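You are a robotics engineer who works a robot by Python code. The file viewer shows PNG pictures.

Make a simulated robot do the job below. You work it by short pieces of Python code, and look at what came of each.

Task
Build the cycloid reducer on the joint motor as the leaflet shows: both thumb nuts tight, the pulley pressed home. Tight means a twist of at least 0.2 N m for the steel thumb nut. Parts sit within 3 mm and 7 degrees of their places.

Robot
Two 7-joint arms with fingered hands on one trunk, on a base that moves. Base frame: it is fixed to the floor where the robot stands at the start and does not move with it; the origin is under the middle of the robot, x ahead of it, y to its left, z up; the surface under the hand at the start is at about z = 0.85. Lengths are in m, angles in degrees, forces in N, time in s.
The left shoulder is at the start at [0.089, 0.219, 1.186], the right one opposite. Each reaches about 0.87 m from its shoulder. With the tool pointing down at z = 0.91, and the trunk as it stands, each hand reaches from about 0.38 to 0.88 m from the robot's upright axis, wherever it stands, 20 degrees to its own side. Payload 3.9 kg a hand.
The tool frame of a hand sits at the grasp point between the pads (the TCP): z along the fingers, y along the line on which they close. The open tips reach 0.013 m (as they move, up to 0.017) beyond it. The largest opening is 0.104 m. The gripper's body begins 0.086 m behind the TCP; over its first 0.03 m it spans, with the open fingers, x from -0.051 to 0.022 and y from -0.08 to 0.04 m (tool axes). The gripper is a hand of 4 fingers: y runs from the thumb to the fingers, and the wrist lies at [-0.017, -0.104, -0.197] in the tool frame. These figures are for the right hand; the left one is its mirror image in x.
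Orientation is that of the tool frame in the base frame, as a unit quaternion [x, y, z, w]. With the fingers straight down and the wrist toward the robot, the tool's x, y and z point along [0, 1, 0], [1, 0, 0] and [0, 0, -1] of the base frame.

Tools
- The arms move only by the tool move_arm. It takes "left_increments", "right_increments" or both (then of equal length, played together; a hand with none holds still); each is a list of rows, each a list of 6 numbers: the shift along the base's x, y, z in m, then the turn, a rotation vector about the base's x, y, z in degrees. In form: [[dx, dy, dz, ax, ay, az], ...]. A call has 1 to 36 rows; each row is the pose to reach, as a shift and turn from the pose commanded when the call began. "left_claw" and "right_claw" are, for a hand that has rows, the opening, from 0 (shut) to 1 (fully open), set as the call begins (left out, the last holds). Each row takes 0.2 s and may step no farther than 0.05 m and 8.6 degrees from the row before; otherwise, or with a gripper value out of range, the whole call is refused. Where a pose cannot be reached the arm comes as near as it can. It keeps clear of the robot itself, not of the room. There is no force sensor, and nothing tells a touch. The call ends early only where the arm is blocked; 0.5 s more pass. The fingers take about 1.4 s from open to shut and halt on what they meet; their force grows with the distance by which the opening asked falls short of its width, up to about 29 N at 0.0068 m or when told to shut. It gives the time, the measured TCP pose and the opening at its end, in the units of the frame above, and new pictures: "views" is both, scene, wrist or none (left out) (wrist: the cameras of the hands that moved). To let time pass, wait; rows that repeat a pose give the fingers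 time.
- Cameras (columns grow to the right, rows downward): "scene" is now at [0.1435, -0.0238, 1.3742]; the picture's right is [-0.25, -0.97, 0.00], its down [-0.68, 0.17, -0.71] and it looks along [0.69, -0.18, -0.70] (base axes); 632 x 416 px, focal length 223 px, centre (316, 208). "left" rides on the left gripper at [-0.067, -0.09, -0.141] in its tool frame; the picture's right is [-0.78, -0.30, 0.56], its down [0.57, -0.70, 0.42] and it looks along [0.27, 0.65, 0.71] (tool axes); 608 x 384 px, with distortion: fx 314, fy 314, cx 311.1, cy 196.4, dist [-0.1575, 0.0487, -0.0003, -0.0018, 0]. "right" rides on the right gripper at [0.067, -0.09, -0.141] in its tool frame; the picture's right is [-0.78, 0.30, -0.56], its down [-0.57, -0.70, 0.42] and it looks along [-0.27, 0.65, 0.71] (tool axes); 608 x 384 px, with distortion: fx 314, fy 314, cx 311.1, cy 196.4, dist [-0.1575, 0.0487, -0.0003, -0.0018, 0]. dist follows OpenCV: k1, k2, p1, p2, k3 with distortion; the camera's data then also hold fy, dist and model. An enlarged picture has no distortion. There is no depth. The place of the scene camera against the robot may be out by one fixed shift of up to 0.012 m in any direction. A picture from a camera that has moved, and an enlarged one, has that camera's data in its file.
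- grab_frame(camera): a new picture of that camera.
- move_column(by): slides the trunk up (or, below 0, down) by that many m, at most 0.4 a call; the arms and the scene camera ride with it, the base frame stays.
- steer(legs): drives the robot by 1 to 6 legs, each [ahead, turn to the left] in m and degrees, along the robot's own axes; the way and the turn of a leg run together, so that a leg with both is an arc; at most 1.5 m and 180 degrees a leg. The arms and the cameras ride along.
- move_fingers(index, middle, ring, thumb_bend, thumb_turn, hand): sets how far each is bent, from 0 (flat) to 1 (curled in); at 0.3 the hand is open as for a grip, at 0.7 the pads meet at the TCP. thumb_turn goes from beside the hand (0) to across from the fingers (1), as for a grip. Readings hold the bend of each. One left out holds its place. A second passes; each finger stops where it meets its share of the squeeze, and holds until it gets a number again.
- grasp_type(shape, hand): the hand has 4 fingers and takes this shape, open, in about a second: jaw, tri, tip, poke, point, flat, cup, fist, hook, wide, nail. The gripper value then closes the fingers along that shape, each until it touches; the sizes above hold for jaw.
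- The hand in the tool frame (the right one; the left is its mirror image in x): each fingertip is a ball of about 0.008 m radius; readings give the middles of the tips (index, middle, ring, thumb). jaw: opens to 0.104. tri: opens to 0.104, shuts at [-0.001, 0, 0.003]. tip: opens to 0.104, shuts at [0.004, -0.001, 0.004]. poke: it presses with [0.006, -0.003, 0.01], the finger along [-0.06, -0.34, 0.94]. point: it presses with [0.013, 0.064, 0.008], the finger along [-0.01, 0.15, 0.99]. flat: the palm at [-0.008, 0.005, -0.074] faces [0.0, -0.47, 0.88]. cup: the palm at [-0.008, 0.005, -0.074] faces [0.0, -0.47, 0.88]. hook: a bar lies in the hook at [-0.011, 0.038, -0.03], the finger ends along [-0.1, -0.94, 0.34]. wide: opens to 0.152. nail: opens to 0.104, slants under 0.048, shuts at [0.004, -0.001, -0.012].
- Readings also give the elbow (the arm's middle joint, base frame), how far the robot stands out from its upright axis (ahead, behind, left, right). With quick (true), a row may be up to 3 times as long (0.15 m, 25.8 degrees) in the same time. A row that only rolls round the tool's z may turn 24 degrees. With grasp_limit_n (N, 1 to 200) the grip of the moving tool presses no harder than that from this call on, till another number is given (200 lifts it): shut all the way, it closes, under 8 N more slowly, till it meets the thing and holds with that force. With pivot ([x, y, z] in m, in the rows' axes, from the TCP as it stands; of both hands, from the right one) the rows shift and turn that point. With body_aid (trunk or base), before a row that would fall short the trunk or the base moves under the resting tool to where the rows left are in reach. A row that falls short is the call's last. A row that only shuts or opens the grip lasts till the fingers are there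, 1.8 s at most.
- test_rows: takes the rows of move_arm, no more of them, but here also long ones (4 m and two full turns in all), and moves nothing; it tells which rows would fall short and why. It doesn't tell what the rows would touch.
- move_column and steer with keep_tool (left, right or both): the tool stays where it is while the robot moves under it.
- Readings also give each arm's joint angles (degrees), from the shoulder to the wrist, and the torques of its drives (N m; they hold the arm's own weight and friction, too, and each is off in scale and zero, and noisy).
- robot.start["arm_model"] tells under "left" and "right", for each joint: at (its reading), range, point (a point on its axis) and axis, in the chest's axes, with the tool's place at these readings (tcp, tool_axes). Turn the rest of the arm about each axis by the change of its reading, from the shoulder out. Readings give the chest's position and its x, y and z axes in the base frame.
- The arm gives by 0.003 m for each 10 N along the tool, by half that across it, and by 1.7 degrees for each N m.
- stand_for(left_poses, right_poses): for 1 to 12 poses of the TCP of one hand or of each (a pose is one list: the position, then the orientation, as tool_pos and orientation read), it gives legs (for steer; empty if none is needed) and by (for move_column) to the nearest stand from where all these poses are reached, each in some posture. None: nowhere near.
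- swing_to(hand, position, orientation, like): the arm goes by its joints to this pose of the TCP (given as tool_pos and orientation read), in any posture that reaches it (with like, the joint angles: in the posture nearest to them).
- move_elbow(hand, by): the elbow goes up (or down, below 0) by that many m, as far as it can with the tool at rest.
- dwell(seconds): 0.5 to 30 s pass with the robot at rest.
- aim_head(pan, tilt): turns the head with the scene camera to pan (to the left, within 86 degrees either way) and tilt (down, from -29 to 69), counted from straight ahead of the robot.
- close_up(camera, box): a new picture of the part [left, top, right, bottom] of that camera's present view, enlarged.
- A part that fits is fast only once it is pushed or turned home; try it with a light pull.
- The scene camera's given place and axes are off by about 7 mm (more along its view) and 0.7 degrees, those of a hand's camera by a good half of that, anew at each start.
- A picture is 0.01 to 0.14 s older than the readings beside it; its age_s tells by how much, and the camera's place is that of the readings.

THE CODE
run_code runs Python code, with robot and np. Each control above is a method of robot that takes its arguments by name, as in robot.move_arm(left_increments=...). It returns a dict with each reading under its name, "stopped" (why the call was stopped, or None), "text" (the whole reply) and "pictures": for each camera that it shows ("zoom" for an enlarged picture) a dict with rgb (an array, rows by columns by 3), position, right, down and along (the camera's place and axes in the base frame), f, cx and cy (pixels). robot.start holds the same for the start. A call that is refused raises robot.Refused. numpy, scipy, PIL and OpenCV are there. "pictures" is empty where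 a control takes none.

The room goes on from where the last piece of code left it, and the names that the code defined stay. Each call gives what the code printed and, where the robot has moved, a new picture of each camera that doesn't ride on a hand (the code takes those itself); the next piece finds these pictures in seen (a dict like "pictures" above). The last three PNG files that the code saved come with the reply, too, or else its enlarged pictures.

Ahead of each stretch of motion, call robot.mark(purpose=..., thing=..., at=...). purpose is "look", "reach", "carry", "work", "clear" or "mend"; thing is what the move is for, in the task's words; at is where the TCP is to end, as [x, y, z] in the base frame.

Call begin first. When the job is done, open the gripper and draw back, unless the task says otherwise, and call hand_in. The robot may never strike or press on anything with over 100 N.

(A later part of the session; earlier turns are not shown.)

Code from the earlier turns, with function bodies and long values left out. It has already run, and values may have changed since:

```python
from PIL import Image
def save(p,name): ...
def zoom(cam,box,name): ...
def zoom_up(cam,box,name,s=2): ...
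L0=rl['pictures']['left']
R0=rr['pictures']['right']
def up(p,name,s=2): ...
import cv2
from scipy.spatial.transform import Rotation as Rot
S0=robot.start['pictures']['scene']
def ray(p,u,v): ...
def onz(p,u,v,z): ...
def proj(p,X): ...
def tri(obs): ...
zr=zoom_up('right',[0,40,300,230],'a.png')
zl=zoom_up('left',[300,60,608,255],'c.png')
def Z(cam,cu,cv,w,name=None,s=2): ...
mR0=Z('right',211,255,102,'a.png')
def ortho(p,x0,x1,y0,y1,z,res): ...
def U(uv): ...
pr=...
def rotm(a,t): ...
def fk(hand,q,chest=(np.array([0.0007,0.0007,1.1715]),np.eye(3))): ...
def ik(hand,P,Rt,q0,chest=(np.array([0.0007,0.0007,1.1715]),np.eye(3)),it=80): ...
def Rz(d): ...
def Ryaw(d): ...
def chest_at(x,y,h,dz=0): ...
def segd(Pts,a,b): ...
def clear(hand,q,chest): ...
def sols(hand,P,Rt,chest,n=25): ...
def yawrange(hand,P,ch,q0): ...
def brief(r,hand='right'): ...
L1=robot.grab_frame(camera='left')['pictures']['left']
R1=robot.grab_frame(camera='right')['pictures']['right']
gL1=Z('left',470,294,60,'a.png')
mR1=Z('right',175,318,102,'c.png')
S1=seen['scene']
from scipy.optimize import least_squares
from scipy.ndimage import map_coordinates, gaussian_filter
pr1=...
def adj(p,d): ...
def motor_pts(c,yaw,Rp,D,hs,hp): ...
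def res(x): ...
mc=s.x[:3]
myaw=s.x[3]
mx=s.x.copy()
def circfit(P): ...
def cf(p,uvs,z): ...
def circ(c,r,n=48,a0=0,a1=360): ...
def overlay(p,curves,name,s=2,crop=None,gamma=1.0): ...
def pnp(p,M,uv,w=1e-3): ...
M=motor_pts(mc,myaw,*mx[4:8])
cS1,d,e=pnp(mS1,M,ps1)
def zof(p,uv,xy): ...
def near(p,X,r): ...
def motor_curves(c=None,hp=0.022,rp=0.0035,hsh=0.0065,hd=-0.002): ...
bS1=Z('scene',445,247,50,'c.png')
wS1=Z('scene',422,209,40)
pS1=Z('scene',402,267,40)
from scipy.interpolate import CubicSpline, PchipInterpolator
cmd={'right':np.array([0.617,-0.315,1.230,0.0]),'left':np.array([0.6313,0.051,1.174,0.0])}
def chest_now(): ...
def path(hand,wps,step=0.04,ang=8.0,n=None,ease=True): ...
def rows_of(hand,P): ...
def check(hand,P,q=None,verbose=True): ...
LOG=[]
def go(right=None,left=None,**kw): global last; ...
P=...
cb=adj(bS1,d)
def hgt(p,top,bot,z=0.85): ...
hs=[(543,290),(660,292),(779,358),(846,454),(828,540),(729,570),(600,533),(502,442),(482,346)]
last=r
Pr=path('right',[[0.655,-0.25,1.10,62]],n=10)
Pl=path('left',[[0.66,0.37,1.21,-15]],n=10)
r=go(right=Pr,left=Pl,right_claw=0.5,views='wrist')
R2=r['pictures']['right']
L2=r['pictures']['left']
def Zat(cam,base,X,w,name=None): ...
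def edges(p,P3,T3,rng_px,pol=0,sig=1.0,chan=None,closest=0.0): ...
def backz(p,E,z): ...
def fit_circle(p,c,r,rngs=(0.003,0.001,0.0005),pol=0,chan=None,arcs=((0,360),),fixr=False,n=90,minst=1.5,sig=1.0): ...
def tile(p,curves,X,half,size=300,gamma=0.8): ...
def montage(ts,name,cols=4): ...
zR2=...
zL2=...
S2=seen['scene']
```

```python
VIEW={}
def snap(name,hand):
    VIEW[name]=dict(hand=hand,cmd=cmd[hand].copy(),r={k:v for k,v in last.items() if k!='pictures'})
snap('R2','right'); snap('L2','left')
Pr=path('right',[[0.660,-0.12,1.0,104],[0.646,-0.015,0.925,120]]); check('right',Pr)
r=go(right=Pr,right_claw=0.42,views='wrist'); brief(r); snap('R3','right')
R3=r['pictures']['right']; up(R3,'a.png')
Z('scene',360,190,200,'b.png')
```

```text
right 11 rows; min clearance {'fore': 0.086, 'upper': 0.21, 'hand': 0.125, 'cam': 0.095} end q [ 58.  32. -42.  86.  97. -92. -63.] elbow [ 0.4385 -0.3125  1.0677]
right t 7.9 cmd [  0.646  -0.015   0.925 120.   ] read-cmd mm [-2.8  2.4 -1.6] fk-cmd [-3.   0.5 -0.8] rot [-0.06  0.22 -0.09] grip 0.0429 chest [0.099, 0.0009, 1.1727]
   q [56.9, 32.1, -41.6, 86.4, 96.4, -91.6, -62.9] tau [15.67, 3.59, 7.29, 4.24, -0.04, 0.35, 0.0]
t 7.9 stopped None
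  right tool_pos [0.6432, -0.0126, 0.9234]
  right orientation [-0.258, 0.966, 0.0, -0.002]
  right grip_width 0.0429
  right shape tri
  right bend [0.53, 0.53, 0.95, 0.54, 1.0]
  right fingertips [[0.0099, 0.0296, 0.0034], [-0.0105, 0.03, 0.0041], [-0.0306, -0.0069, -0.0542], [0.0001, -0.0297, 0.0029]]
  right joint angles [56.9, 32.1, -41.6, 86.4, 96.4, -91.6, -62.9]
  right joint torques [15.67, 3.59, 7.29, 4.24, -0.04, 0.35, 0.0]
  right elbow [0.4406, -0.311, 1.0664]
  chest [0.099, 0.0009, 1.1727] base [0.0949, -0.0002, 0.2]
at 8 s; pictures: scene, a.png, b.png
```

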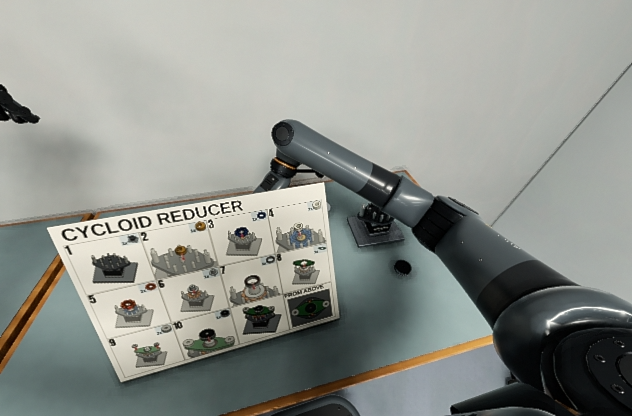

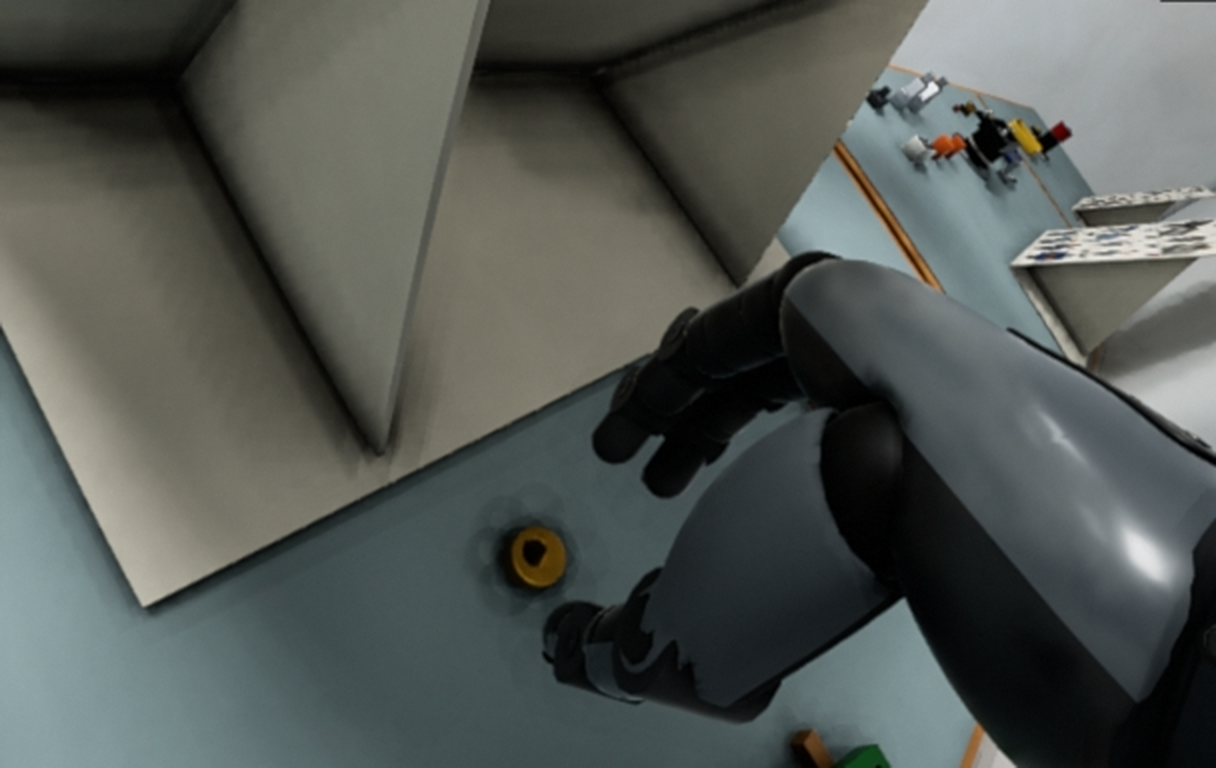

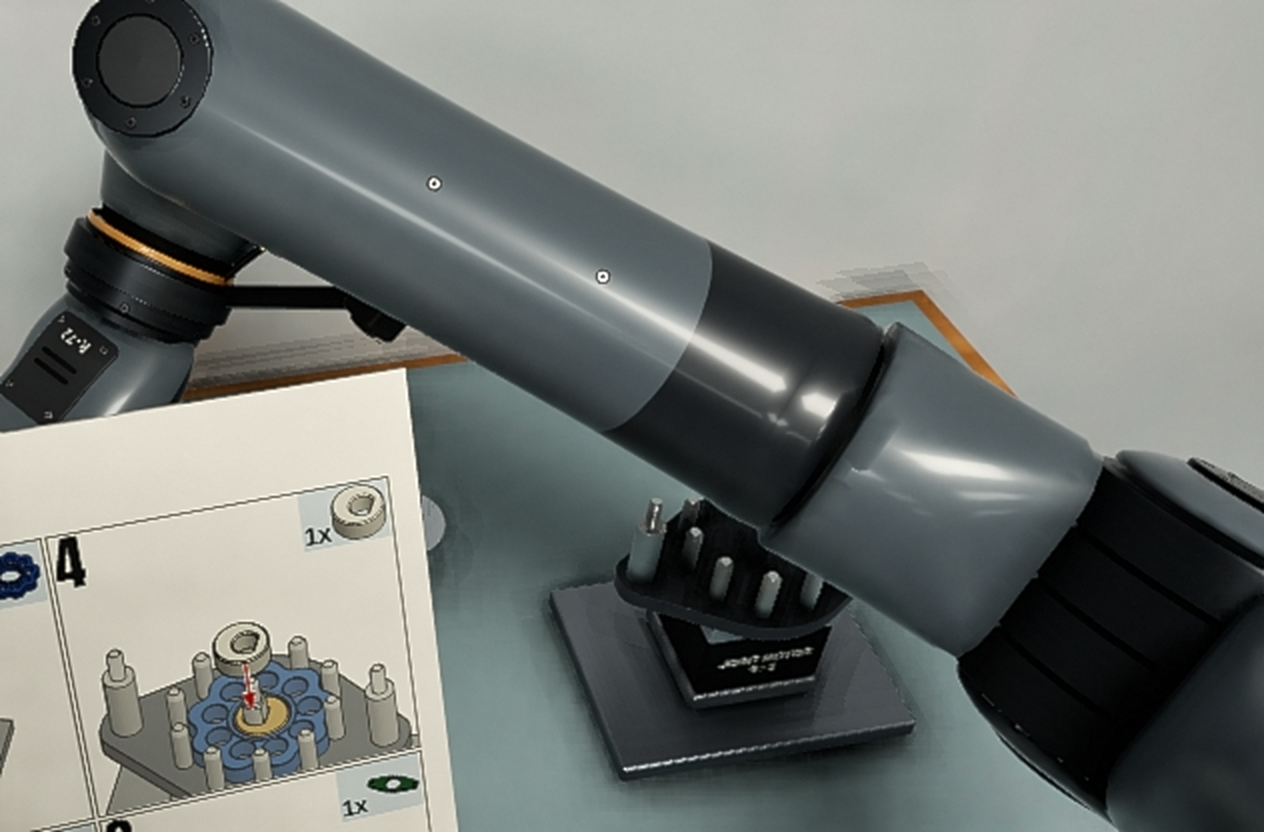

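```python
zR3={k:Z('right',u,v,w) for k,(u,v,w) in dict(gold=(269,279,102),foot=(73,303,102),strut=(191,226,102)).items()}
zR3['tips']=Z('right',310,275,220)
goldc=lambda im: im[...,0]-im[...,2]
OBS=[]  # (view, picture, point name, u, v)
ts=[]
def addc(view,p,name,X,r,pol=1,chan=None,arcs=((0,360),),rngs=(0.006,0.002,0.0008),uv=None):
    if uv is not None: X=onz(p,*uv,X[2])
    c,rr,e,n=fit_circle(p,X,r,rngs=rngs,pol=pol,chan=chan,arcs=arcs)
    u,v=proj(p,c)[0]; OBS.append((view,p,name,u,v)); ts.append(tile(p,[circ(c,rr,30)],c,r*1.6,200))
    print(view,name,c,round(rr*1000,2),round(e,3),n)
def zuv(p,base,u,v):
    o,d=ray(base,u,v); return proj(p,o+d)[0]
addc('R3',zR3['gold'],'gold',[0,0,0.86],0.0105,chan=goldc,uv=zuv(zR3['gold'],R3,269,279),rngs=(0.002,0.0008))
addc('R2',zR2['gold'],'gold',[0,0,0.86],0.0105,chan=goldc,uv=(315,193),rngs=(0.002,0.0008))
addc('L1',gL1,'gold',[0,0,0.86],0.0105,chan=goldc,uv=U((602,369)),rngs=(0.002,0.0008))
for view,p,base,uvs in (('R0',zr,R0,dict(nutA=(124,147),nutB=(206,146),hub=(167,166))),('R1',R1,R1,dict(nutA=(84,187),nutB=(179,180),hub=(131,210))),('L0',zl,L0,dict(nutA=(448.5,165),nutB=(462,93),hub=(488.5,122.5))),('L1',L1,L1,dict(nutA=(487,208),nutB=(500,122),hub=(537,164)))):
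    for k,uv in uvs.items():
        addc(view,p,k,[0,0,0.897 if k=='hub' else 0.862],0.0025,pol=-1,uv=zuv(p,base,*uv),rngs=(0.002,0.001))
for k,uv in dict(nutA=(248.5,201),nutB=(316,276.5),hub=(259,248.5)).items():
    addc('R2',zR2[k],k,[0,0,0.897 if k=='hub' else 0.862],0.0028,pol=-1,uv=zuv(zR2[k],R2,*uv),rngs=(0.002,0.001))
montage(ts,'a.png',6)
Image.fromarray(np.vstack([np.hstack([zR3['foot']['rgb'],zR3['strut']['rgb']]),np.hstack([zR2['foot']['rgb'],zR3['gold']['rgb']])])).save('b.png')
```

```text
R3 gold [ 0.6433 -0.0044  0.86  ] 10.91 0.025 89
R2 gold [ 0.6359 -0.0043  0.86  ] 10.98 0.049 80
L1 gold [ 0.6444 -0.0005  0.86  ] 10.99 0.027 70
R0 nutA [ 0.7246 -0.0824  0.862 ] 3.01 0.033 73
R0 nutB [ 0.8331 -0.1884  0.862 ] 2.86 0.034 60
R0 hub [ 0.7218 -0.1654  0.897 ] 2.51 0.121 69
R1 nutA [ 0.7235 -0.0832  0.862 ] 2.88 0.012 76
R1 nutB [ 0.8316 -0.1889  0.862 ] 2.97 0.016 75
R1 hub [ 0.7206 -0.1663  0.897 ] 2.49 0.005 84
L0 nutA [ 0.7329 -0.0883  0.862 ] 2.94 0.121 69
L0 nutB [ 0.8404 -0.1937  0.862 ] 2.84 0.164 48
L0 hub [ 0.7299 -0.17    0.897 ] 2.43 0.137 58
L1 nutA [ 0.7338 -0.0879  0.862 ] 2.78 0.007 82
L1 nutB [ 0.842  -0.1936  0.862 ] 3.03 0.016 67
L1 hub [ 0.7311 -0.17    0.897 ] 2.48 0.015 67
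R2 nutA [ 0.7244 -0.09    0.862 ] 3.43 0.041 90
R2 nutB [ 0.8322 -0.1959  0.862 ] 3.41 0.084 80
R2 hub [ 0.7217 -0.173   0.897 ] 2.94 0.07 90
at 8 s; pictures: a.png, b.png
```

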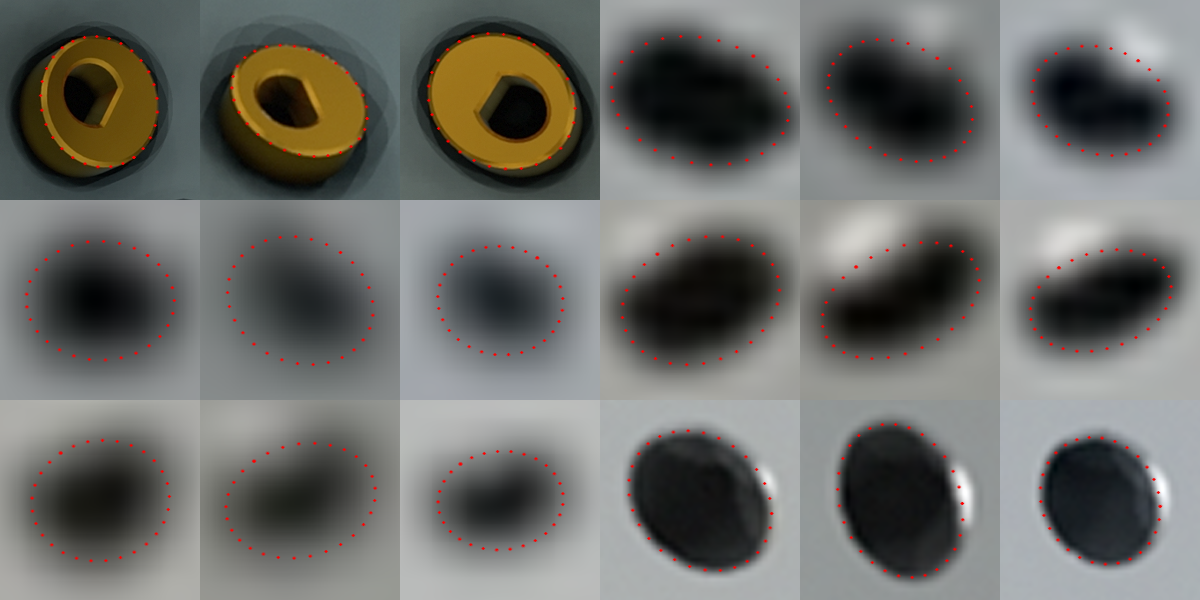

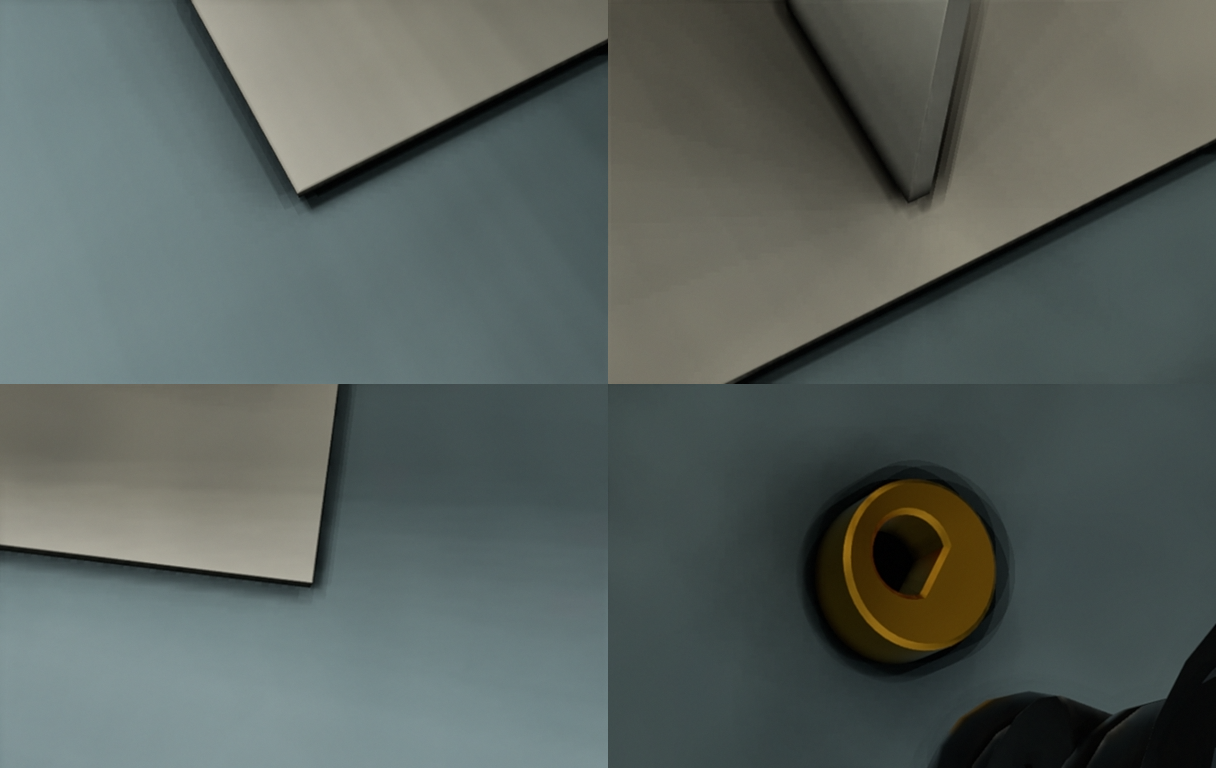

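```python
OBS+=[('R3',zR3['foot'],'foot',299.5,192.5),('R2',zR2['foot'],'foot',312.5,197),('R0',zr,'foot',*U((375,712))),('L1',L1,'foot',573,279.5)]
ts=[]
def pin_refine(p,k,uv,z):
    X=onz(p,*uv,z); r={10:0.0017,11:0.0025,12:0.0025}.get(k,0.0021)
    c,rr,e,n=fit_circle(p,X,r,rngs=(0.0007,0.0004),pol=1,n=40,sig=0.7)
    return proj(p,c)[0],c,rr
for view,p,uvs in (('R0',mR0,dict(enumerate(pr))),('R1',mR1,dict(enumerate(pr1))),('R2',zR2['motor'],{11:(385,55),0:(356,158),1:(431,185),2:(470,255),3:(464,349),9:(265,189),8:(189,273),10:(341,314)})):
    for k,uv in uvs.items():
        if k<=10: uv2,c,rr=pin_refine(p,k,uv,M[k][2]); ts.append(tile(p,[circ(c,rr,16)],c,0.004,100))
        else: uv2=uv
        OBS.append((view,p,k,*uv2))
montage(ts,'a.png',11)
# cover holes
OBS+=[('R2',zR2['cover'],'cL',306.5,74.5),('R2',zR2['cover'],'cR',323.5,303.5),('R0',zr,'cL',*U((333,108))),('R0',zr,'cR',*U((548,262))),('L0',zl,'cL',*U((155,512))),('L0',zl,'cR',*U((322,395))),('L2',zL2['cover'],'cL',190,294),('L2',zL2['cover'],'cR',394.5,90),
      ('L2',zL2['orange'],'orange',286,186),('R2',R2,'orange',220.5,42),('L2',zL2['bear'],'bear',300,180),('R2',R2,'bear',279.5,50)]
def rd(r,h): return np.array(r[h+'_tool_pos']),Rot.from_quat(r[h+'_orientation']).as_matrix()
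st=robot.start
r1={'left_tool_pos':[0.6308,0.052,1.176],'left_orientation':[0.706,0.709,0,0],'right_tool_pos':[0.6173,-0.3147,1.2314],'right_orientation':[0.706,0.709,0,0.001]}
VIEW['R0']=dict(hand='right',r=st,cmd=np.array([0.5184,-0.3146,1.229,0])); VIEW['L0']=dict(hand='left',r=st,cmd=np.array([0.5333,0.051,1.174,0]))
VIEW['R1']=dict(hand='right',r=r1,cmd=np.array([0.617,-0.315,1.230,-0.1])); VIEW['L1']=dict(hand='left',r=r1,cmd=np.array([0.6313,0.051,1.174,-0.1]))
def camM(p):
    Mx=np.array([p['right'],p['down'],p['along']]).T; u,_,vt=np.linalg.svd(Mx); return u@vt
for nm,p in dict(R0=R0,R1=R1,R2=R2,R3=R3,L0=L0,L1=L1,L2=L2).items():
    v=VIEW[nm]; t,Rm=rd(v['r'],v['hand']); v['pic']=p
    print(nm,Rm.T@(p['position']-t),np.degrees(Rot.from_matrix(Rm.T@camM(p)).as_rotvec()))
```

```text
R0 [ 0.0683 -0.0908 -0.1415] [-36.1024  47.2102 139.8134]
R1 [ 0.0688 -0.091  -0.1402] [-35.9198  47.0817 139.9219]
R2 [ 0.0681 -0.0901 -0.1414] [-35.9382  47.2102 139.9458]
R3 [ 0.0663 -0.09   -0.1413] [-35.9598  47.0547 139.6668]
L0 [-0.0677 -0.0888 -0.1419] [ -36.0434  -46.9462 -139.8721]
L1 [-0.0664 -0.0894 -0.1406] [ -36.0345  -47.088  -139.8073]
L2 [-0.0686 -0.089  -0.1399] [ -36.1351  -46.8405 -139.9545]
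at 8 s; pictures: a.png
```

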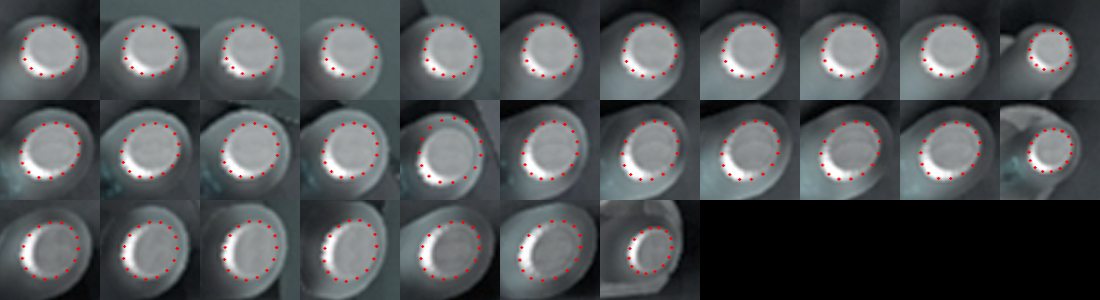

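```python
S3=seen['scene']
for nm,p in dict(S0=S0,S1=S1,S2=S2,S3=S3).items(): print(nm,p['position'],np.degrees(Rot.from_matrix(camM(p)@camM(S0).T).as_rotvec()))
print(R1['position']-R0['position'],np.degrees(Rot.from_matrix(camM(R1)@camM(R0).T).as_rotvec()))
print(L1['position']-L0['position'],np.degrees(Rot.from_matrix(camM(L1)@camM(L0).T).as_rotvec()))
MOUNT0={}
for h,names in (('right',['R0','R1','R2','R3']),('left',['L0','L1','L2'])):
    ps_=[];rs_=[]
    for nm in names:
        v=VIEW[nm]; t,Rm=rd(v['r'],h); ps_.append(Rm.T@(v['pic']['position']-t)); rs_.append(Rm.T@camM(v['pic']))
    MOUNT0[h]=(np.array([0.0675 if h=='right' else -0.0675,-0.09,-0.141]),Rot.from_matrix(rs_).mean().as_matrix())
def tool_est(v):
    """tool pose from the three noisy sources: reading, camera pose, command"""
    h=v['hand']; t,Rm=rd(v['r'],h); Rc=camM(v['pic'])@MOUNT0[h][1].T
    Ra=Rot.from_matrix([Rm,Rc]).mean().as_matrix(); tc=v['pic']['position']-Ra@MOUNT0[h][0]
    return 0.4*t+0.4*tc+0.2*v['cmd'][:3],Ra,t,tc
for nm,v in VIEW.items():
    t,Ra,t1,t2=tool_est(v); print(nm,np.round((t1-v['cmd'][:3])*1e3,1),np.round((t2-v['cmd'][:3])*1e3,1),np.round(np.degrees(Rot.from_matrix(Ra@Ryaw(v['cmd'][3]).T).as_rotvec()),2))
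def setcam(p,pos,Rc):
    q=dict(p); q['position']=pos; q['right'],q['down'],q['along']=Rc.T; return q
def BA(views,obs,Rp_fix=None,verbose=True):
    names=sorted({o[2] for o in obs if isinstance(o[2],str)}); TE={v:tool_est(VIEW[v])[:2] for v in views}
    X0=[tri([(o[1],o[3],o[4]) for o in obs if o[2]==n])[0] for n in names]
    x0=np.r_[np.zeros(12),mc,myaw,mx[4:8],np.zeros(6*len(views)),np.ravel(X0)]
    def unpack(x):
        mo={h:(MOUNT0[h][0]+x[6*i:6*i+3],Rot.from_rotvec(x[6*i+3:6*i+6]).as_matrix()@MOUNT0[h][1]) for i,h in enumerate(('right','left'))}
        cams={}
        for i,v in enumerate(views):
            d=x[20+6*i:26+6*i]; t=TE[v][0]+d[:3]; Rt=Rot.from_rotvec(d[3:]).as_matrix()@TE[v][1]; m=mo[VIEW[v]['hand']]
            cams[v]=(t+Rt@m[0],Rt@m[1],t,Rt)
        pts=dict(zip(names,x[20+6*len(views):].reshape(-1,3))); pts.update(enumerate(motor_pts(x[12:15],*x[15:20])))
        return mo,cams,pts
    def res(x):
        mo,cams,pts=unpack(x); o=[]
        for v,p,n,u,w in obs:
            c=cams[v]; q=setcam(p,c[0],c[1]); dist=np.linalg.norm(pts[n]-c[0])
            sg=np.hypot(0.35,(0.0001 if not isinstance(n,str) else 0.0002)*p['f']/dist)
            o.append((proj(q,pts[n])[0]-[u,w])/sg)
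        for i in range(2): o+=[x[6*i:6*i+3]/0.003,x[6*i+3:6*i+6]/np.radians(0.3)]
        for i,v in enumerate(views):
            d=x[20+6*i:26+6*i]; k=2 if v[1:]=='0' else 1; o+=[d[:3]/(0.0007*k),d[3:]/np.radians(0.1*k)]
        if Rp_fix: o.append([(x[16]-Rp_fix)/1e-5])
        return np.concatenate(o)
    s=least_squares(res,x0,x_scale='jac',loss='soft_l1',f_scale=2)
    sd=np.sqrt(np.diag(np.linalg.inv(s.jac.T@s.jac))); mo,cams,pts=unpack(s.x)
    if verbose:
        print('cost',s.cost,'n',len(s.fun)-len(s.x))
        for i in range(2): print('mount mm',np.round(s.x[6*i:6*i+3]*1e3,1),'+-',np.round(sd[6*i:6*i+3]*1e3,1),'deg',np.round(np.degrees(s.x[6*i+3:6*i+6]),2),'+-',np.round(np.degrees(sd[6*i+3:6*i+6]),2))
        print('motor',s.x[12:20],'+-',sd[12:20]); print('R mm',s.x[16:20]*1e3)
        for i,v in enumerate(views): print(v,np.round(s.x[20+6*i:23+6*i]*1e3,1),np.round(np.degrees(s.x[23+6*i:26+6*i]),2))
        for i,n in enumerate(names): print(n,pts[n],np.round(sd[20+6*len(views)+3*i:][:3]*1e3,1))
    return mo,cams,pts,s.x
MO,CAMS,PTS,bx=BA(list(VIEW),OBS)
```

```text
S0 [ 0.1435 -0.0238  1.3742] [0. 0. 0.]
S1 [ 0.241  -0.0232  1.3743] [-0.0001 -0.0617  0.183 ]
S2 [ 0.2422 -0.0231  1.3711] [-0.0078  0.003   0.1835]
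S3 [ 0.2423 -0.0227  1.374 ] [-0.0227  0.0031  0.1882]
[0.0986 0.0009 0.0003] [-0.0431 -0.0249  0.2296]
[0.0973 0.0027 0.0018] [-0.0155 -0.1018  0.273 ]
R2 [ 1.3  1.  -0.9] [ 0.7  1.2 -0.5] [-0.21 -0.03  0.19]
L2 [-1.8  1.4  0.8] [-1.3  0.2 -0.4] [-0.32 -0.09  0.25]
R3 [-2.8  2.4 -1.6] [-1.8  3.  -1.3] [-0.06  0.17 -0.01]
R0 [-0.6 -0.5  0.4] [-1.3  0.2  1. ] [ 0.05  0.04 -0.02]
L0 [ 0.  -0.9 -1.1] [ 1.2 -1.2 -0.2] [-0.01  0.01 -0.09]
R1 [0.3 0.3 1.4] [-0.8  1.6  0.5] [-0.05 -0.05  0.32]
L1 [-0.5  1.   2. ] [0.3 2.  1.7] [-0.01 -0.04  0.31]
cost 38.25452582688921 n 101
mount mm [-0.7  5.8  0.2] +- [0.9 1.  2.3] deg [ 0.07 -0.03  0.25] +- [0.13 0.12 0.17]
mount mm [ 0.3 -2.  -0.2] +- [1.8 1.6 2.3] deg [0.04 0.12 0.03] +- [0.2  0.2  0.18]
motor [ 0.6167 -0.3022  0.947  87.1953  0.0322  0.0531  0.021   0.0096] +- [0.0009 0.0008 0.0028 0.1704 0.0002 0.0003 0.0003 0.0002]
R mm [32.1813 53.0858 21.0253  9.5827]
R2 [ 0.6 -0.1  1.1] [0.01 0.   0.03]
L2 [0.1 0.1 0.2] [-0.01 -0.03  0.05]
R3 [-0.4 -0.1 -0.3] [0.   0.   0.03]
R0 [-0.  -0.9 -0.2] [-0.06  0.01 -0.03]
L0 [-0.3 -0.1  0.2] [-0.03 -0.05 -0.02]
R1 [-0.1  0.3 -0.6] [ 0.    0.02 -0.08]
L1 [-0.1 -0.1 -0.2] [ 0.03  0.04 -0.05]
bear [0.8039 0.2993 0.8613] [1.7 1.7 2.9]
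cL [0.812  0.082  0.8686] [1.3 1.4 2.7]
cR [ 0.8105 -0.024   0.868 ] [1.3 1.3 2.8]
foot [ 0.5936 -0.1144  0.8518] [0.7 0.7 2.7]
gold [0.6413 0.0001 0.859 ] [0.9 1.1 2.8]
hub [ 0.7271 -0.1692  0.8962] [1.1 0.9 2.7]
nutA [ 0.7292 -0.087   0.8629] [1.1 1.  2.8]
nutB [ 0.8377 -0.1927  0.8614] [1.6 1.1 3. ]
orange [0.6724 0.2446 0.8598] [1.3 1.5 2.8]
at 8 s; pictures: none, as the robot has not moved
```

```python
def sphere(p,c,r,n=40):
    v=np.array(c)-p['position']; D=np.linalg.norm(v); v/=D; a=np.cross(v,[0,0,1.]); a/=np.linalg.norm(a); b=np.cross(v,a)
    t=np.linspace(0,2*np.pi,n); return c-v*r*r/D+r*np.sqrt(1-r*r/D/D)*(np.outer(np.cos(t),a)+np.outer(np.sin(t),b))
def toolcam(p,h): return setcam(p,MO[h][0],MO[h][1])
ims=[]
tipz=Z('right',318,232,102)
for p,v in ((zR2['tips'],'R2'),(zR3['tips'],'R3'),(tipz,'R3')):
    q=toolcam(p,'right'); F=np.array(VIEW[v]['r']['right_fingertips'])
    ims.append(overlay(q,[sphere(q,F[0],0.008),(sphere(q,F[1],0.008),1),(sphere(q,F[3],0.0093),2)],None,gamma=0.5))
Image.fromarray(ims[0]).save('a.png'); Image.fromarray(ims[1]).save('b.png'); Image.fromarray(ims[2]).save('c.png')
```

```text
at 8 s; pictures: a.png, b.png, c.png
```

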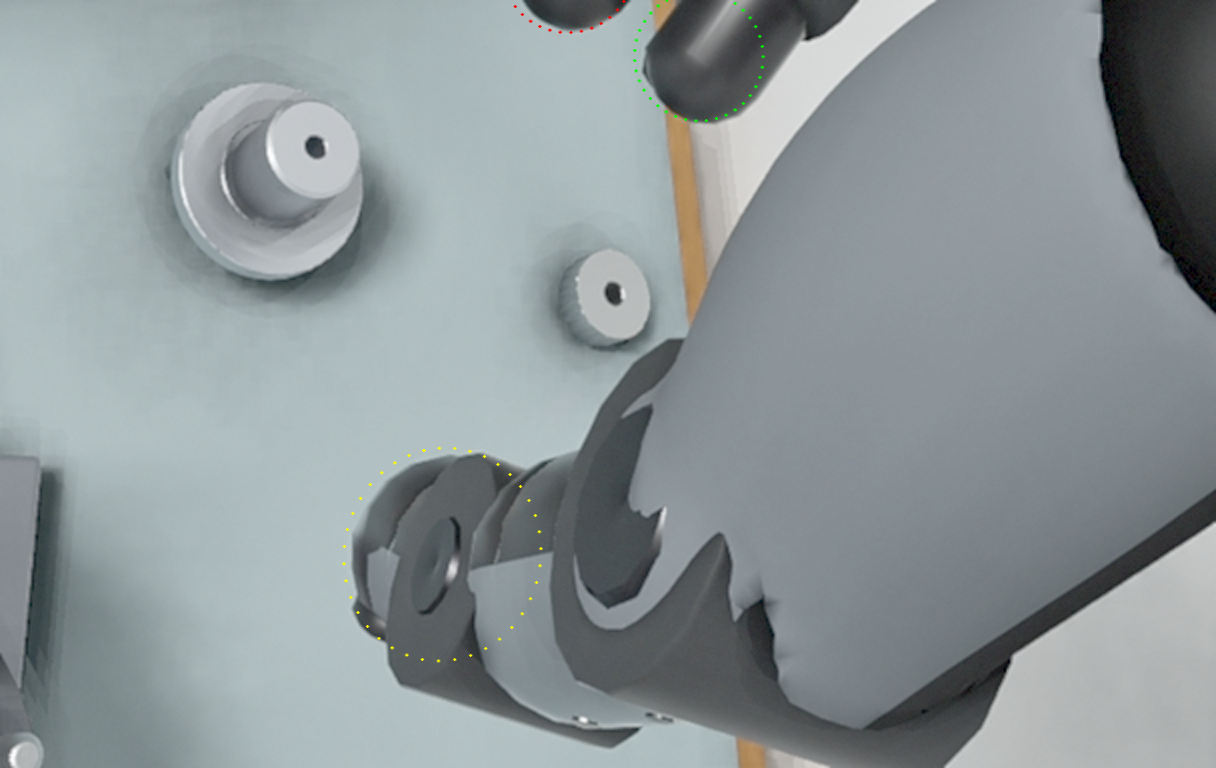

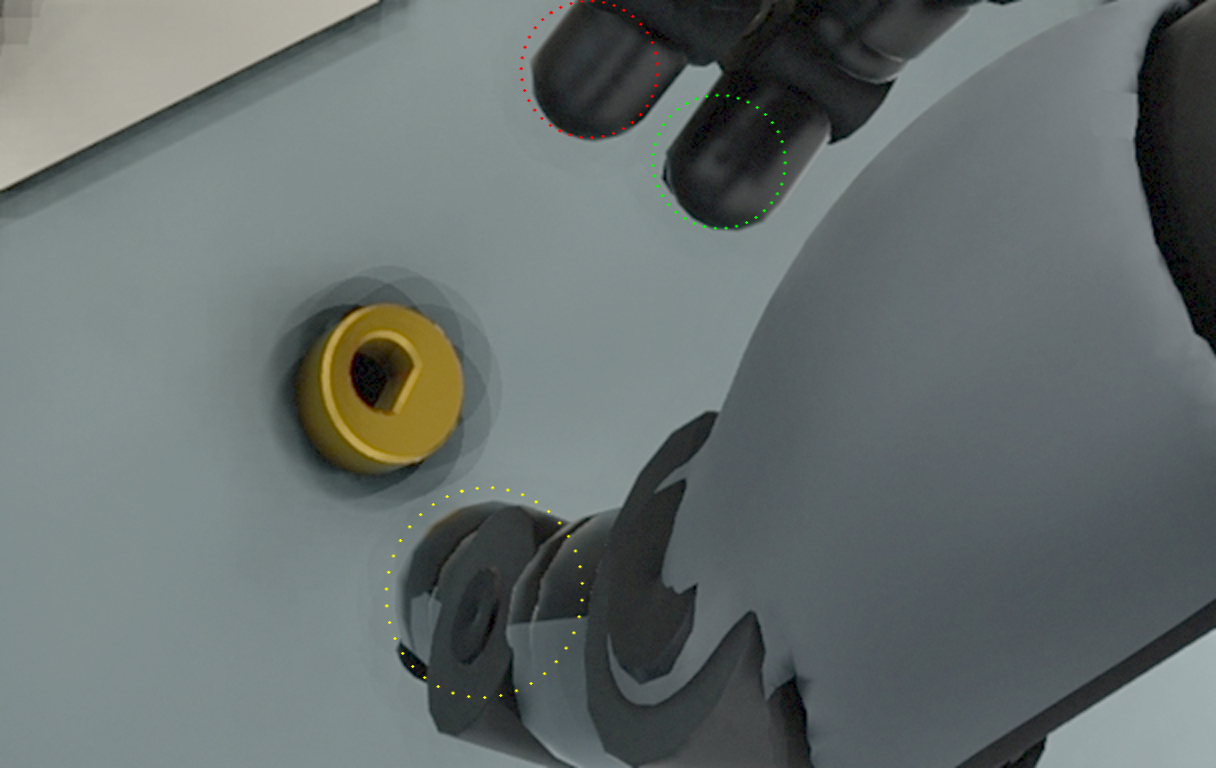

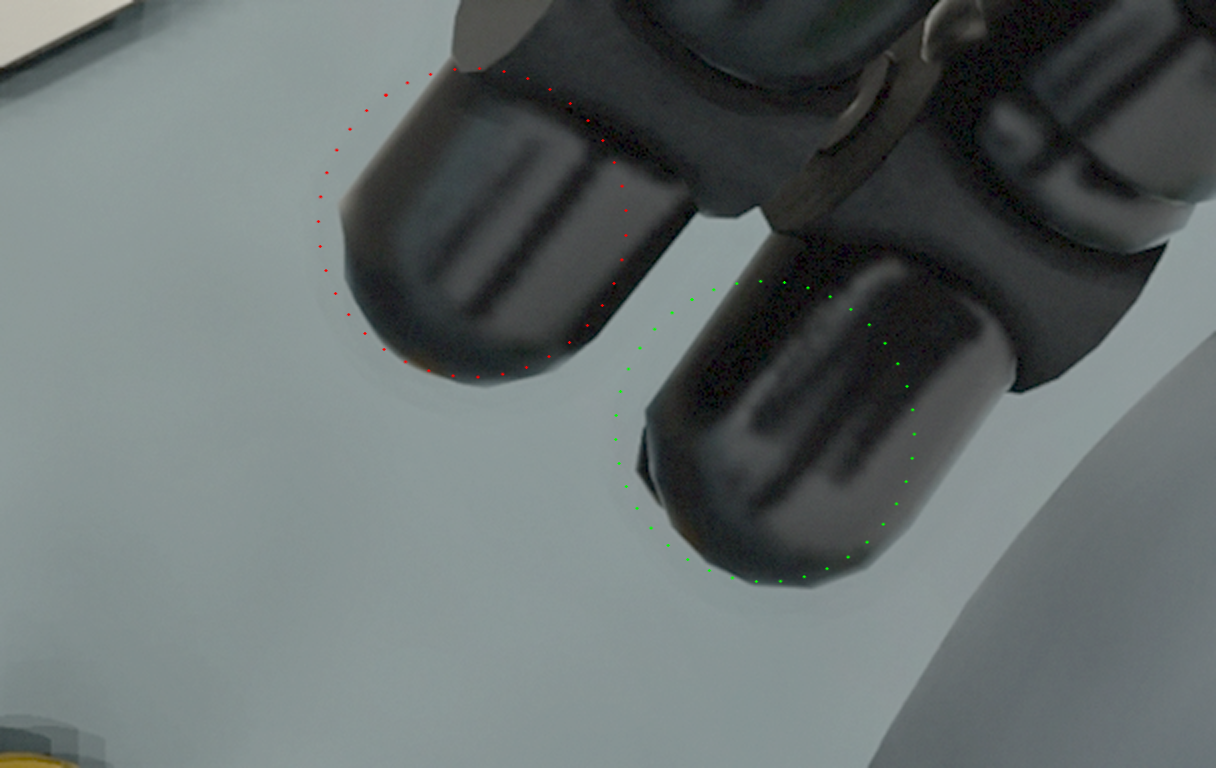

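```python
MO['right']=(MO['right'][0]+[0.0005,0,0],MO['right'][1])
def tool_now(h,p):
    t,Ra,t1,t2=tool_est(dict(hand=h,r=last,pic=p,cmd=cmd[h])); return 0.5*(t1+t2),Ra
def calcam(p,h,T=None):
    t,Ra=T if T is not None else tool_now(h,p); return setcam(p,t+Ra@MO[h][0],Ra@MO[h][1])
def Zc(h,base,X,w,T=None):
    q=calcam(base,h,T); u,v=proj(q,X)[0]; p=Z(h,u,v,w); return setcam(p,q['position'],camM(q))
def fit_size(p,X,r,**kw):
    """circle of known radius r: slide along the sight line till the size fits"""
    c,rr,e,n=fit_circle(p,X,r,**kw); o=p['position']; return o+(c-o)*r/rr,c,rr,e,n
T=tool_now('right',R3); q=setcam(zR3['gold'],*[calcam(R3,'right')['position'],camM(calcam(R3,'right'))])
G,c,rr,e,n=fit_size(q,PTS['gold'],0.011,pol=1,chan=goldc,rngs=(0.002,0.0008)); print(T[0],G,c,rr,e,n)
off=T[0]-cmd['right'][:3]; print('off',off)
tgt=G-Ryaw(120)@[-0.0003,0.002,0]; tgt[2]=0.869
Pr=path('right',[np.r_[tgt-off+[0,0,0.022],120],np.r_[tgt-off,120]],step=0.02); check('right',Pr)
r=go(right=Pr,right_claw=0.36,views='wrist'); print(r['right_fingertips']); R4=r['pictures']['right']; snap('R4','right'); VIEW['R4']['pic']=R4
T=tool_now('right',R4); q=Zc('right',R4,G,130)
G2,c,rr,e,n=fit_size(q,G,0.011,pol=1,chan=goldc,rngs=(0.002,0.0008)); print(T[0],G2,c,rr,e,n,'in tool',T[1].T@(G2-T[0]))
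overlay(q,[circ(G2,0.011)],'a.png',gamma=0.6); up(R4,'b.png')
```

```text
[ 0.6437 -0.0123  0.9236] [0.6409 0.0011 0.8579] [0.6408 0.0005 0.859 ] 0.010940617545674809 0.03846661468430695 89
off [-0.0023  0.0027 -0.0014]
right 5 rows; min clearance {'fore': 0.083, 'upper': 0.198, 'hand': 0.148, 'cam': 0.1} end q [ 54.  29. -45.  82.  93. -87. -67.] elbow [ 0.4315 -0.3006  1.0491]
right t 9.3 cmd [  0.644   -0.0035   0.8704 120.    ] read-cmd mm [-0.7  2.4 -0.6] fk-cmd [0.4 0.4 0.2] rot [ 0.05  0.25 -0.09] grip 0.0374 chest [0.099, 0.0007, 1.1727]
   q [54.4, 28.7, -44.8, 82.1, 92.7, -87.6, -67.0] tau [14.72, 3.72, 7.03, 4.83, 0.02, 0.3, 0.12]
[[0.0087, 0.0253, 0.0035], [-0.0113, 0.0278, 0.0036], [-0.0306, -0.0069, -0.0542], [0.0007, -0.027, 0.0016]]
[ 0.6435 -0.0007  0.8694] [0.6409 0.0011 0.8579] [0.6409 0.0011 0.8579] 0.011 9 0 in tool [0.0013 0.0029 0.0116]
at 9 s; pictures: scene, a.png, b.png
```

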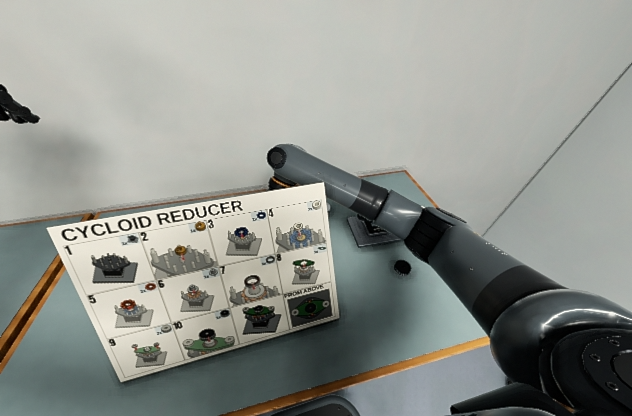

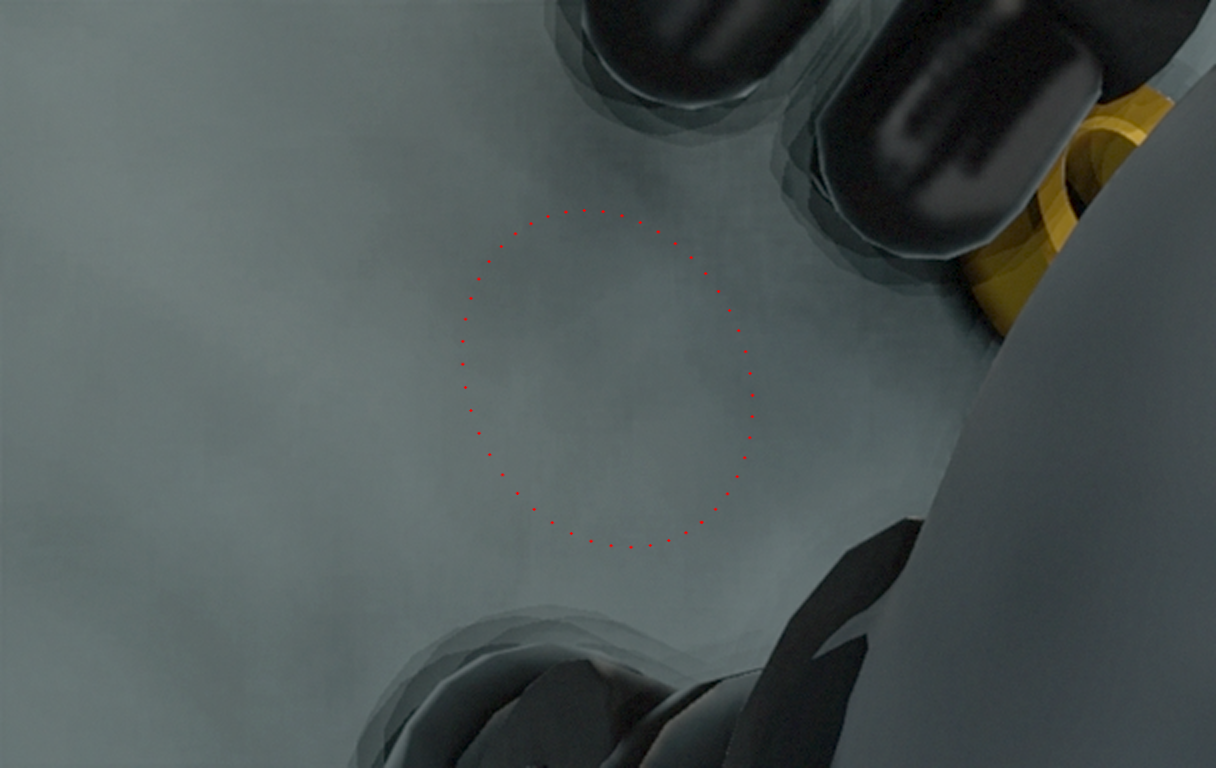

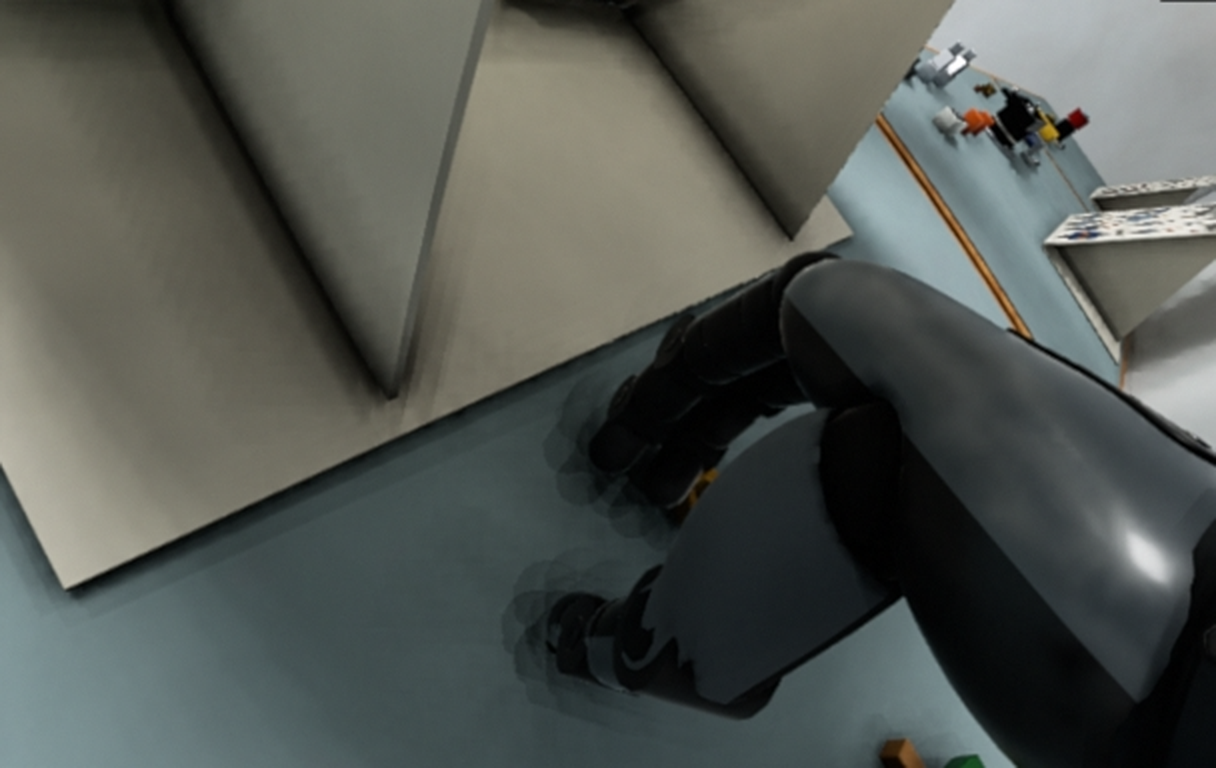

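```python
c3=calcam(R3,'right',(CAMS['R3'][2],CAMS['R3'][3])); c4=calcam(R4,'right')
print('foot',tri([(c3,*U((145,607))),(c4,*U((67,590)))]),PTS['foot'])
print('strut',tri([(c3,*U((382,453))),(c4,*U((391,398)))]))
print('gold hole now',onz(q,*U((1120,185)),0.8595))
Lx=robot.grab_frame(camera='left')['pictures']['left']; up(Lx,'a.png')
q2=Zc('right',R4,onz(q,*U((1080,220)),0.8595),80); overlay(q2,[],'b.png',gamma=0.6)
print(Pr); print(r['text'])
```

```text
foot (array([ 0.5936, -0.114 ,  0.8579]), [0.7, 0.7]) [ 0.5936 -0.1144  0.8518]
strut (array([ 0.5818, -0.034 ,  0.8607]), [0.6, 0.6])
gold hole now [0.6515 0.0489 0.8595]
[[  0.6453  -0.0108   0.9175 120.    ]
 [  0.6442  -0.005    0.9031 120.    ]
 [  0.644   -0.0035   0.8876 120.    ]
 [  0.644   -0.0035   0.8759 120.    ]
 [  0.644   -0.0035   0.8704 120.    ]]
time: 9.3
left_tool_pos: [0.6583, 0.3713, 1.2107]
left_orientation: [0.792, 0.611, -0.001, 0.003]
left_grip_width: 0.1038
left_shape: jaw
left_bend: [0.3, 0.3, 0.3, 0.3, 0.98]
left_fingertips: [[-0.012, 0.0582, 0.0034], [0.0112, 0.0596, 0.0048], [0.0346, 0.0598, -0.001], [0.0, -0.0603, 0.0009]]
left_joint angles: [45.9, 83.5, -7.0, 104.4, 88.9, -89.4, 16.2]
left_joint torques: [12.34, 11.59, 8.13, 0.81, -0.99, 0.94, -0.15]
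left_elbow: [0.2855, 0.491, 1.1976]
right_tool_pos: [0.6433, -0.0011, 0.8698]
right_orientation: [-0.258, 0.966, 0.001, -0.002]
right_grip_width: 0.0374
right_shape: tri
right_bend: [0.56, 0.56, 0.95, 0.55, 1.0]
right_fingertips: [[0.0087, 0.0253, 0.0035], [-0.0113, 0.0278, 0.0036], [-0.0306, -0.0069, -0.0542], [0.0007, -0.027, 0.0016]]
right_joint angles: [54.4, 28.7, -44.8, 82.1, 92.7, -87.6, -67.0]
right_joint torques: [14.72, 3.72, 7.03, 4.83, 0.02, 0.3, 0.12]
right_elbow: [0.4319, -0.2989, 1.0471]
right joints allow a turn about the tool's z of: [160.0, -120.0]
trunk travel left (down, up): [-0.625, 0.315]
robot x, y, heading: [0.0949, -0.0002, 0.2]
stands out: [0.669, 0.235, 0.562, 0.379]
chest position: [0.099, 0.0007, 1.1727]
chest axes: [[1.0, 0.0032, -0.0002], [-0.0032, 1.0, -0.0002], [0.0002, 0.0002, 1.0]]
head pan, tilt: [-14.3, 44.4]
at 9 s; pictures: a.png, b.png
```

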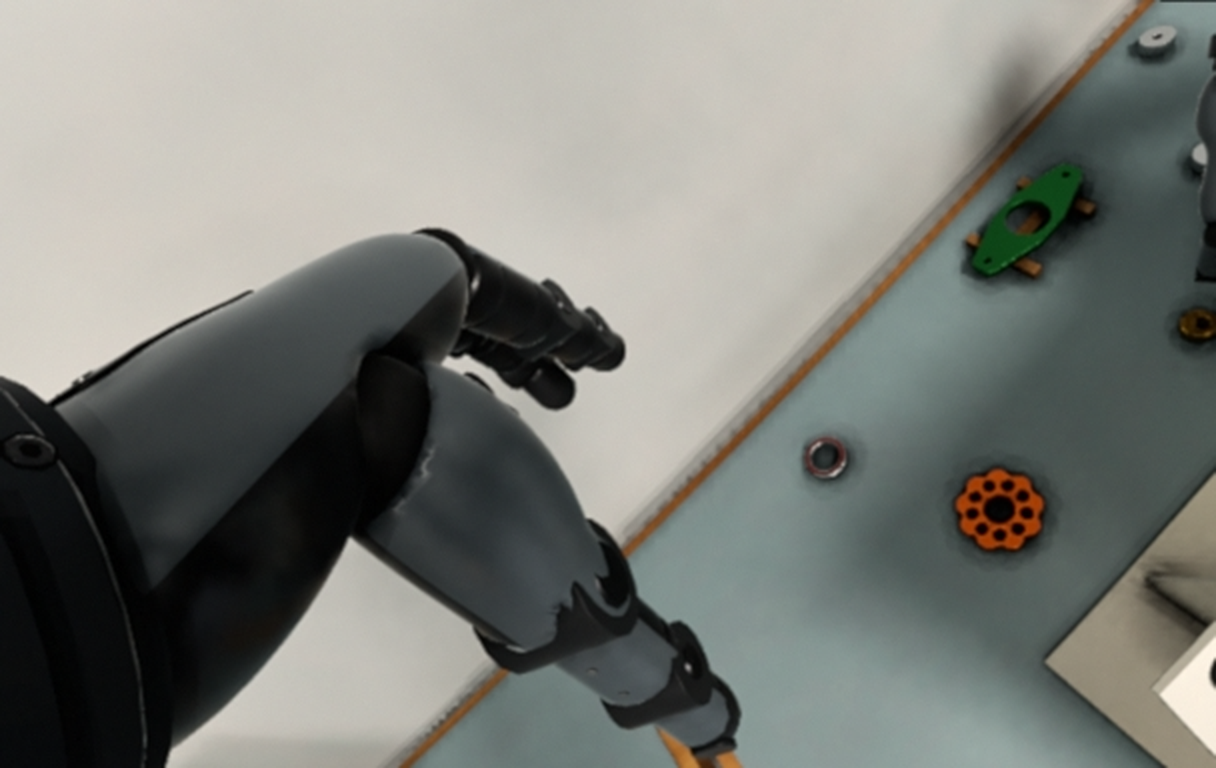

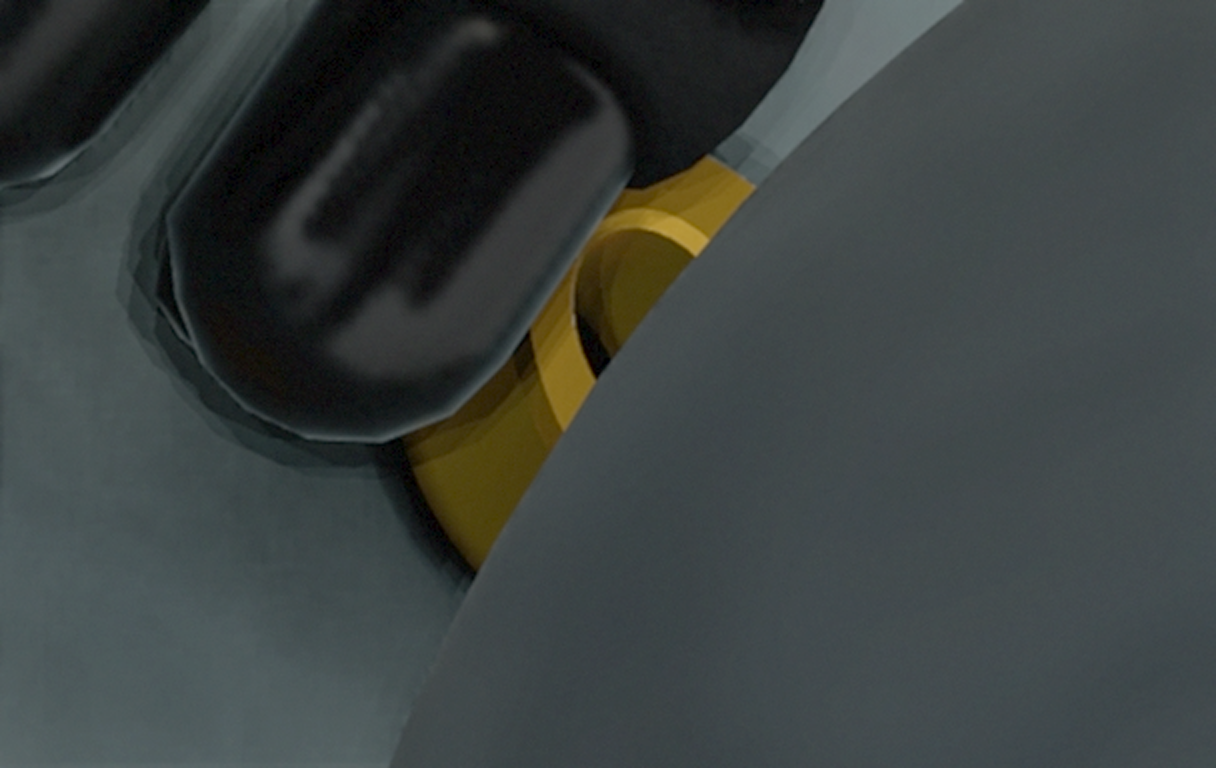

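```python
gl=Z('left',590,162,60); TL=tool_now('left',gl); gl=calcam(gl,'left',TL)
X=onz(calcam(Lx,'left',TL),598,162,0.8587)
c,rr,e,n=fit_circle(gl,X,0.011,rngs=(0.003,0.001),pol=1,chan=goldc); print(c,rr,e,n)
im=ortho(gl,c[0]-0.016,c[0]+0.016,c[1]-0.016,c[1]+0.016,0.8595,0.00005); Image.fromarray((255*(im/255)**0.6).astype(np.uint8)).save('b.png')
overlay(gl,[circ(c,rr)],'a.png',gamma=0.6)
```

```text
[0.6554 0.0481 0.8587] 0.010984260146566713 0.01875334541398977 78
at 9 s; pictures: b.png, a.png
```

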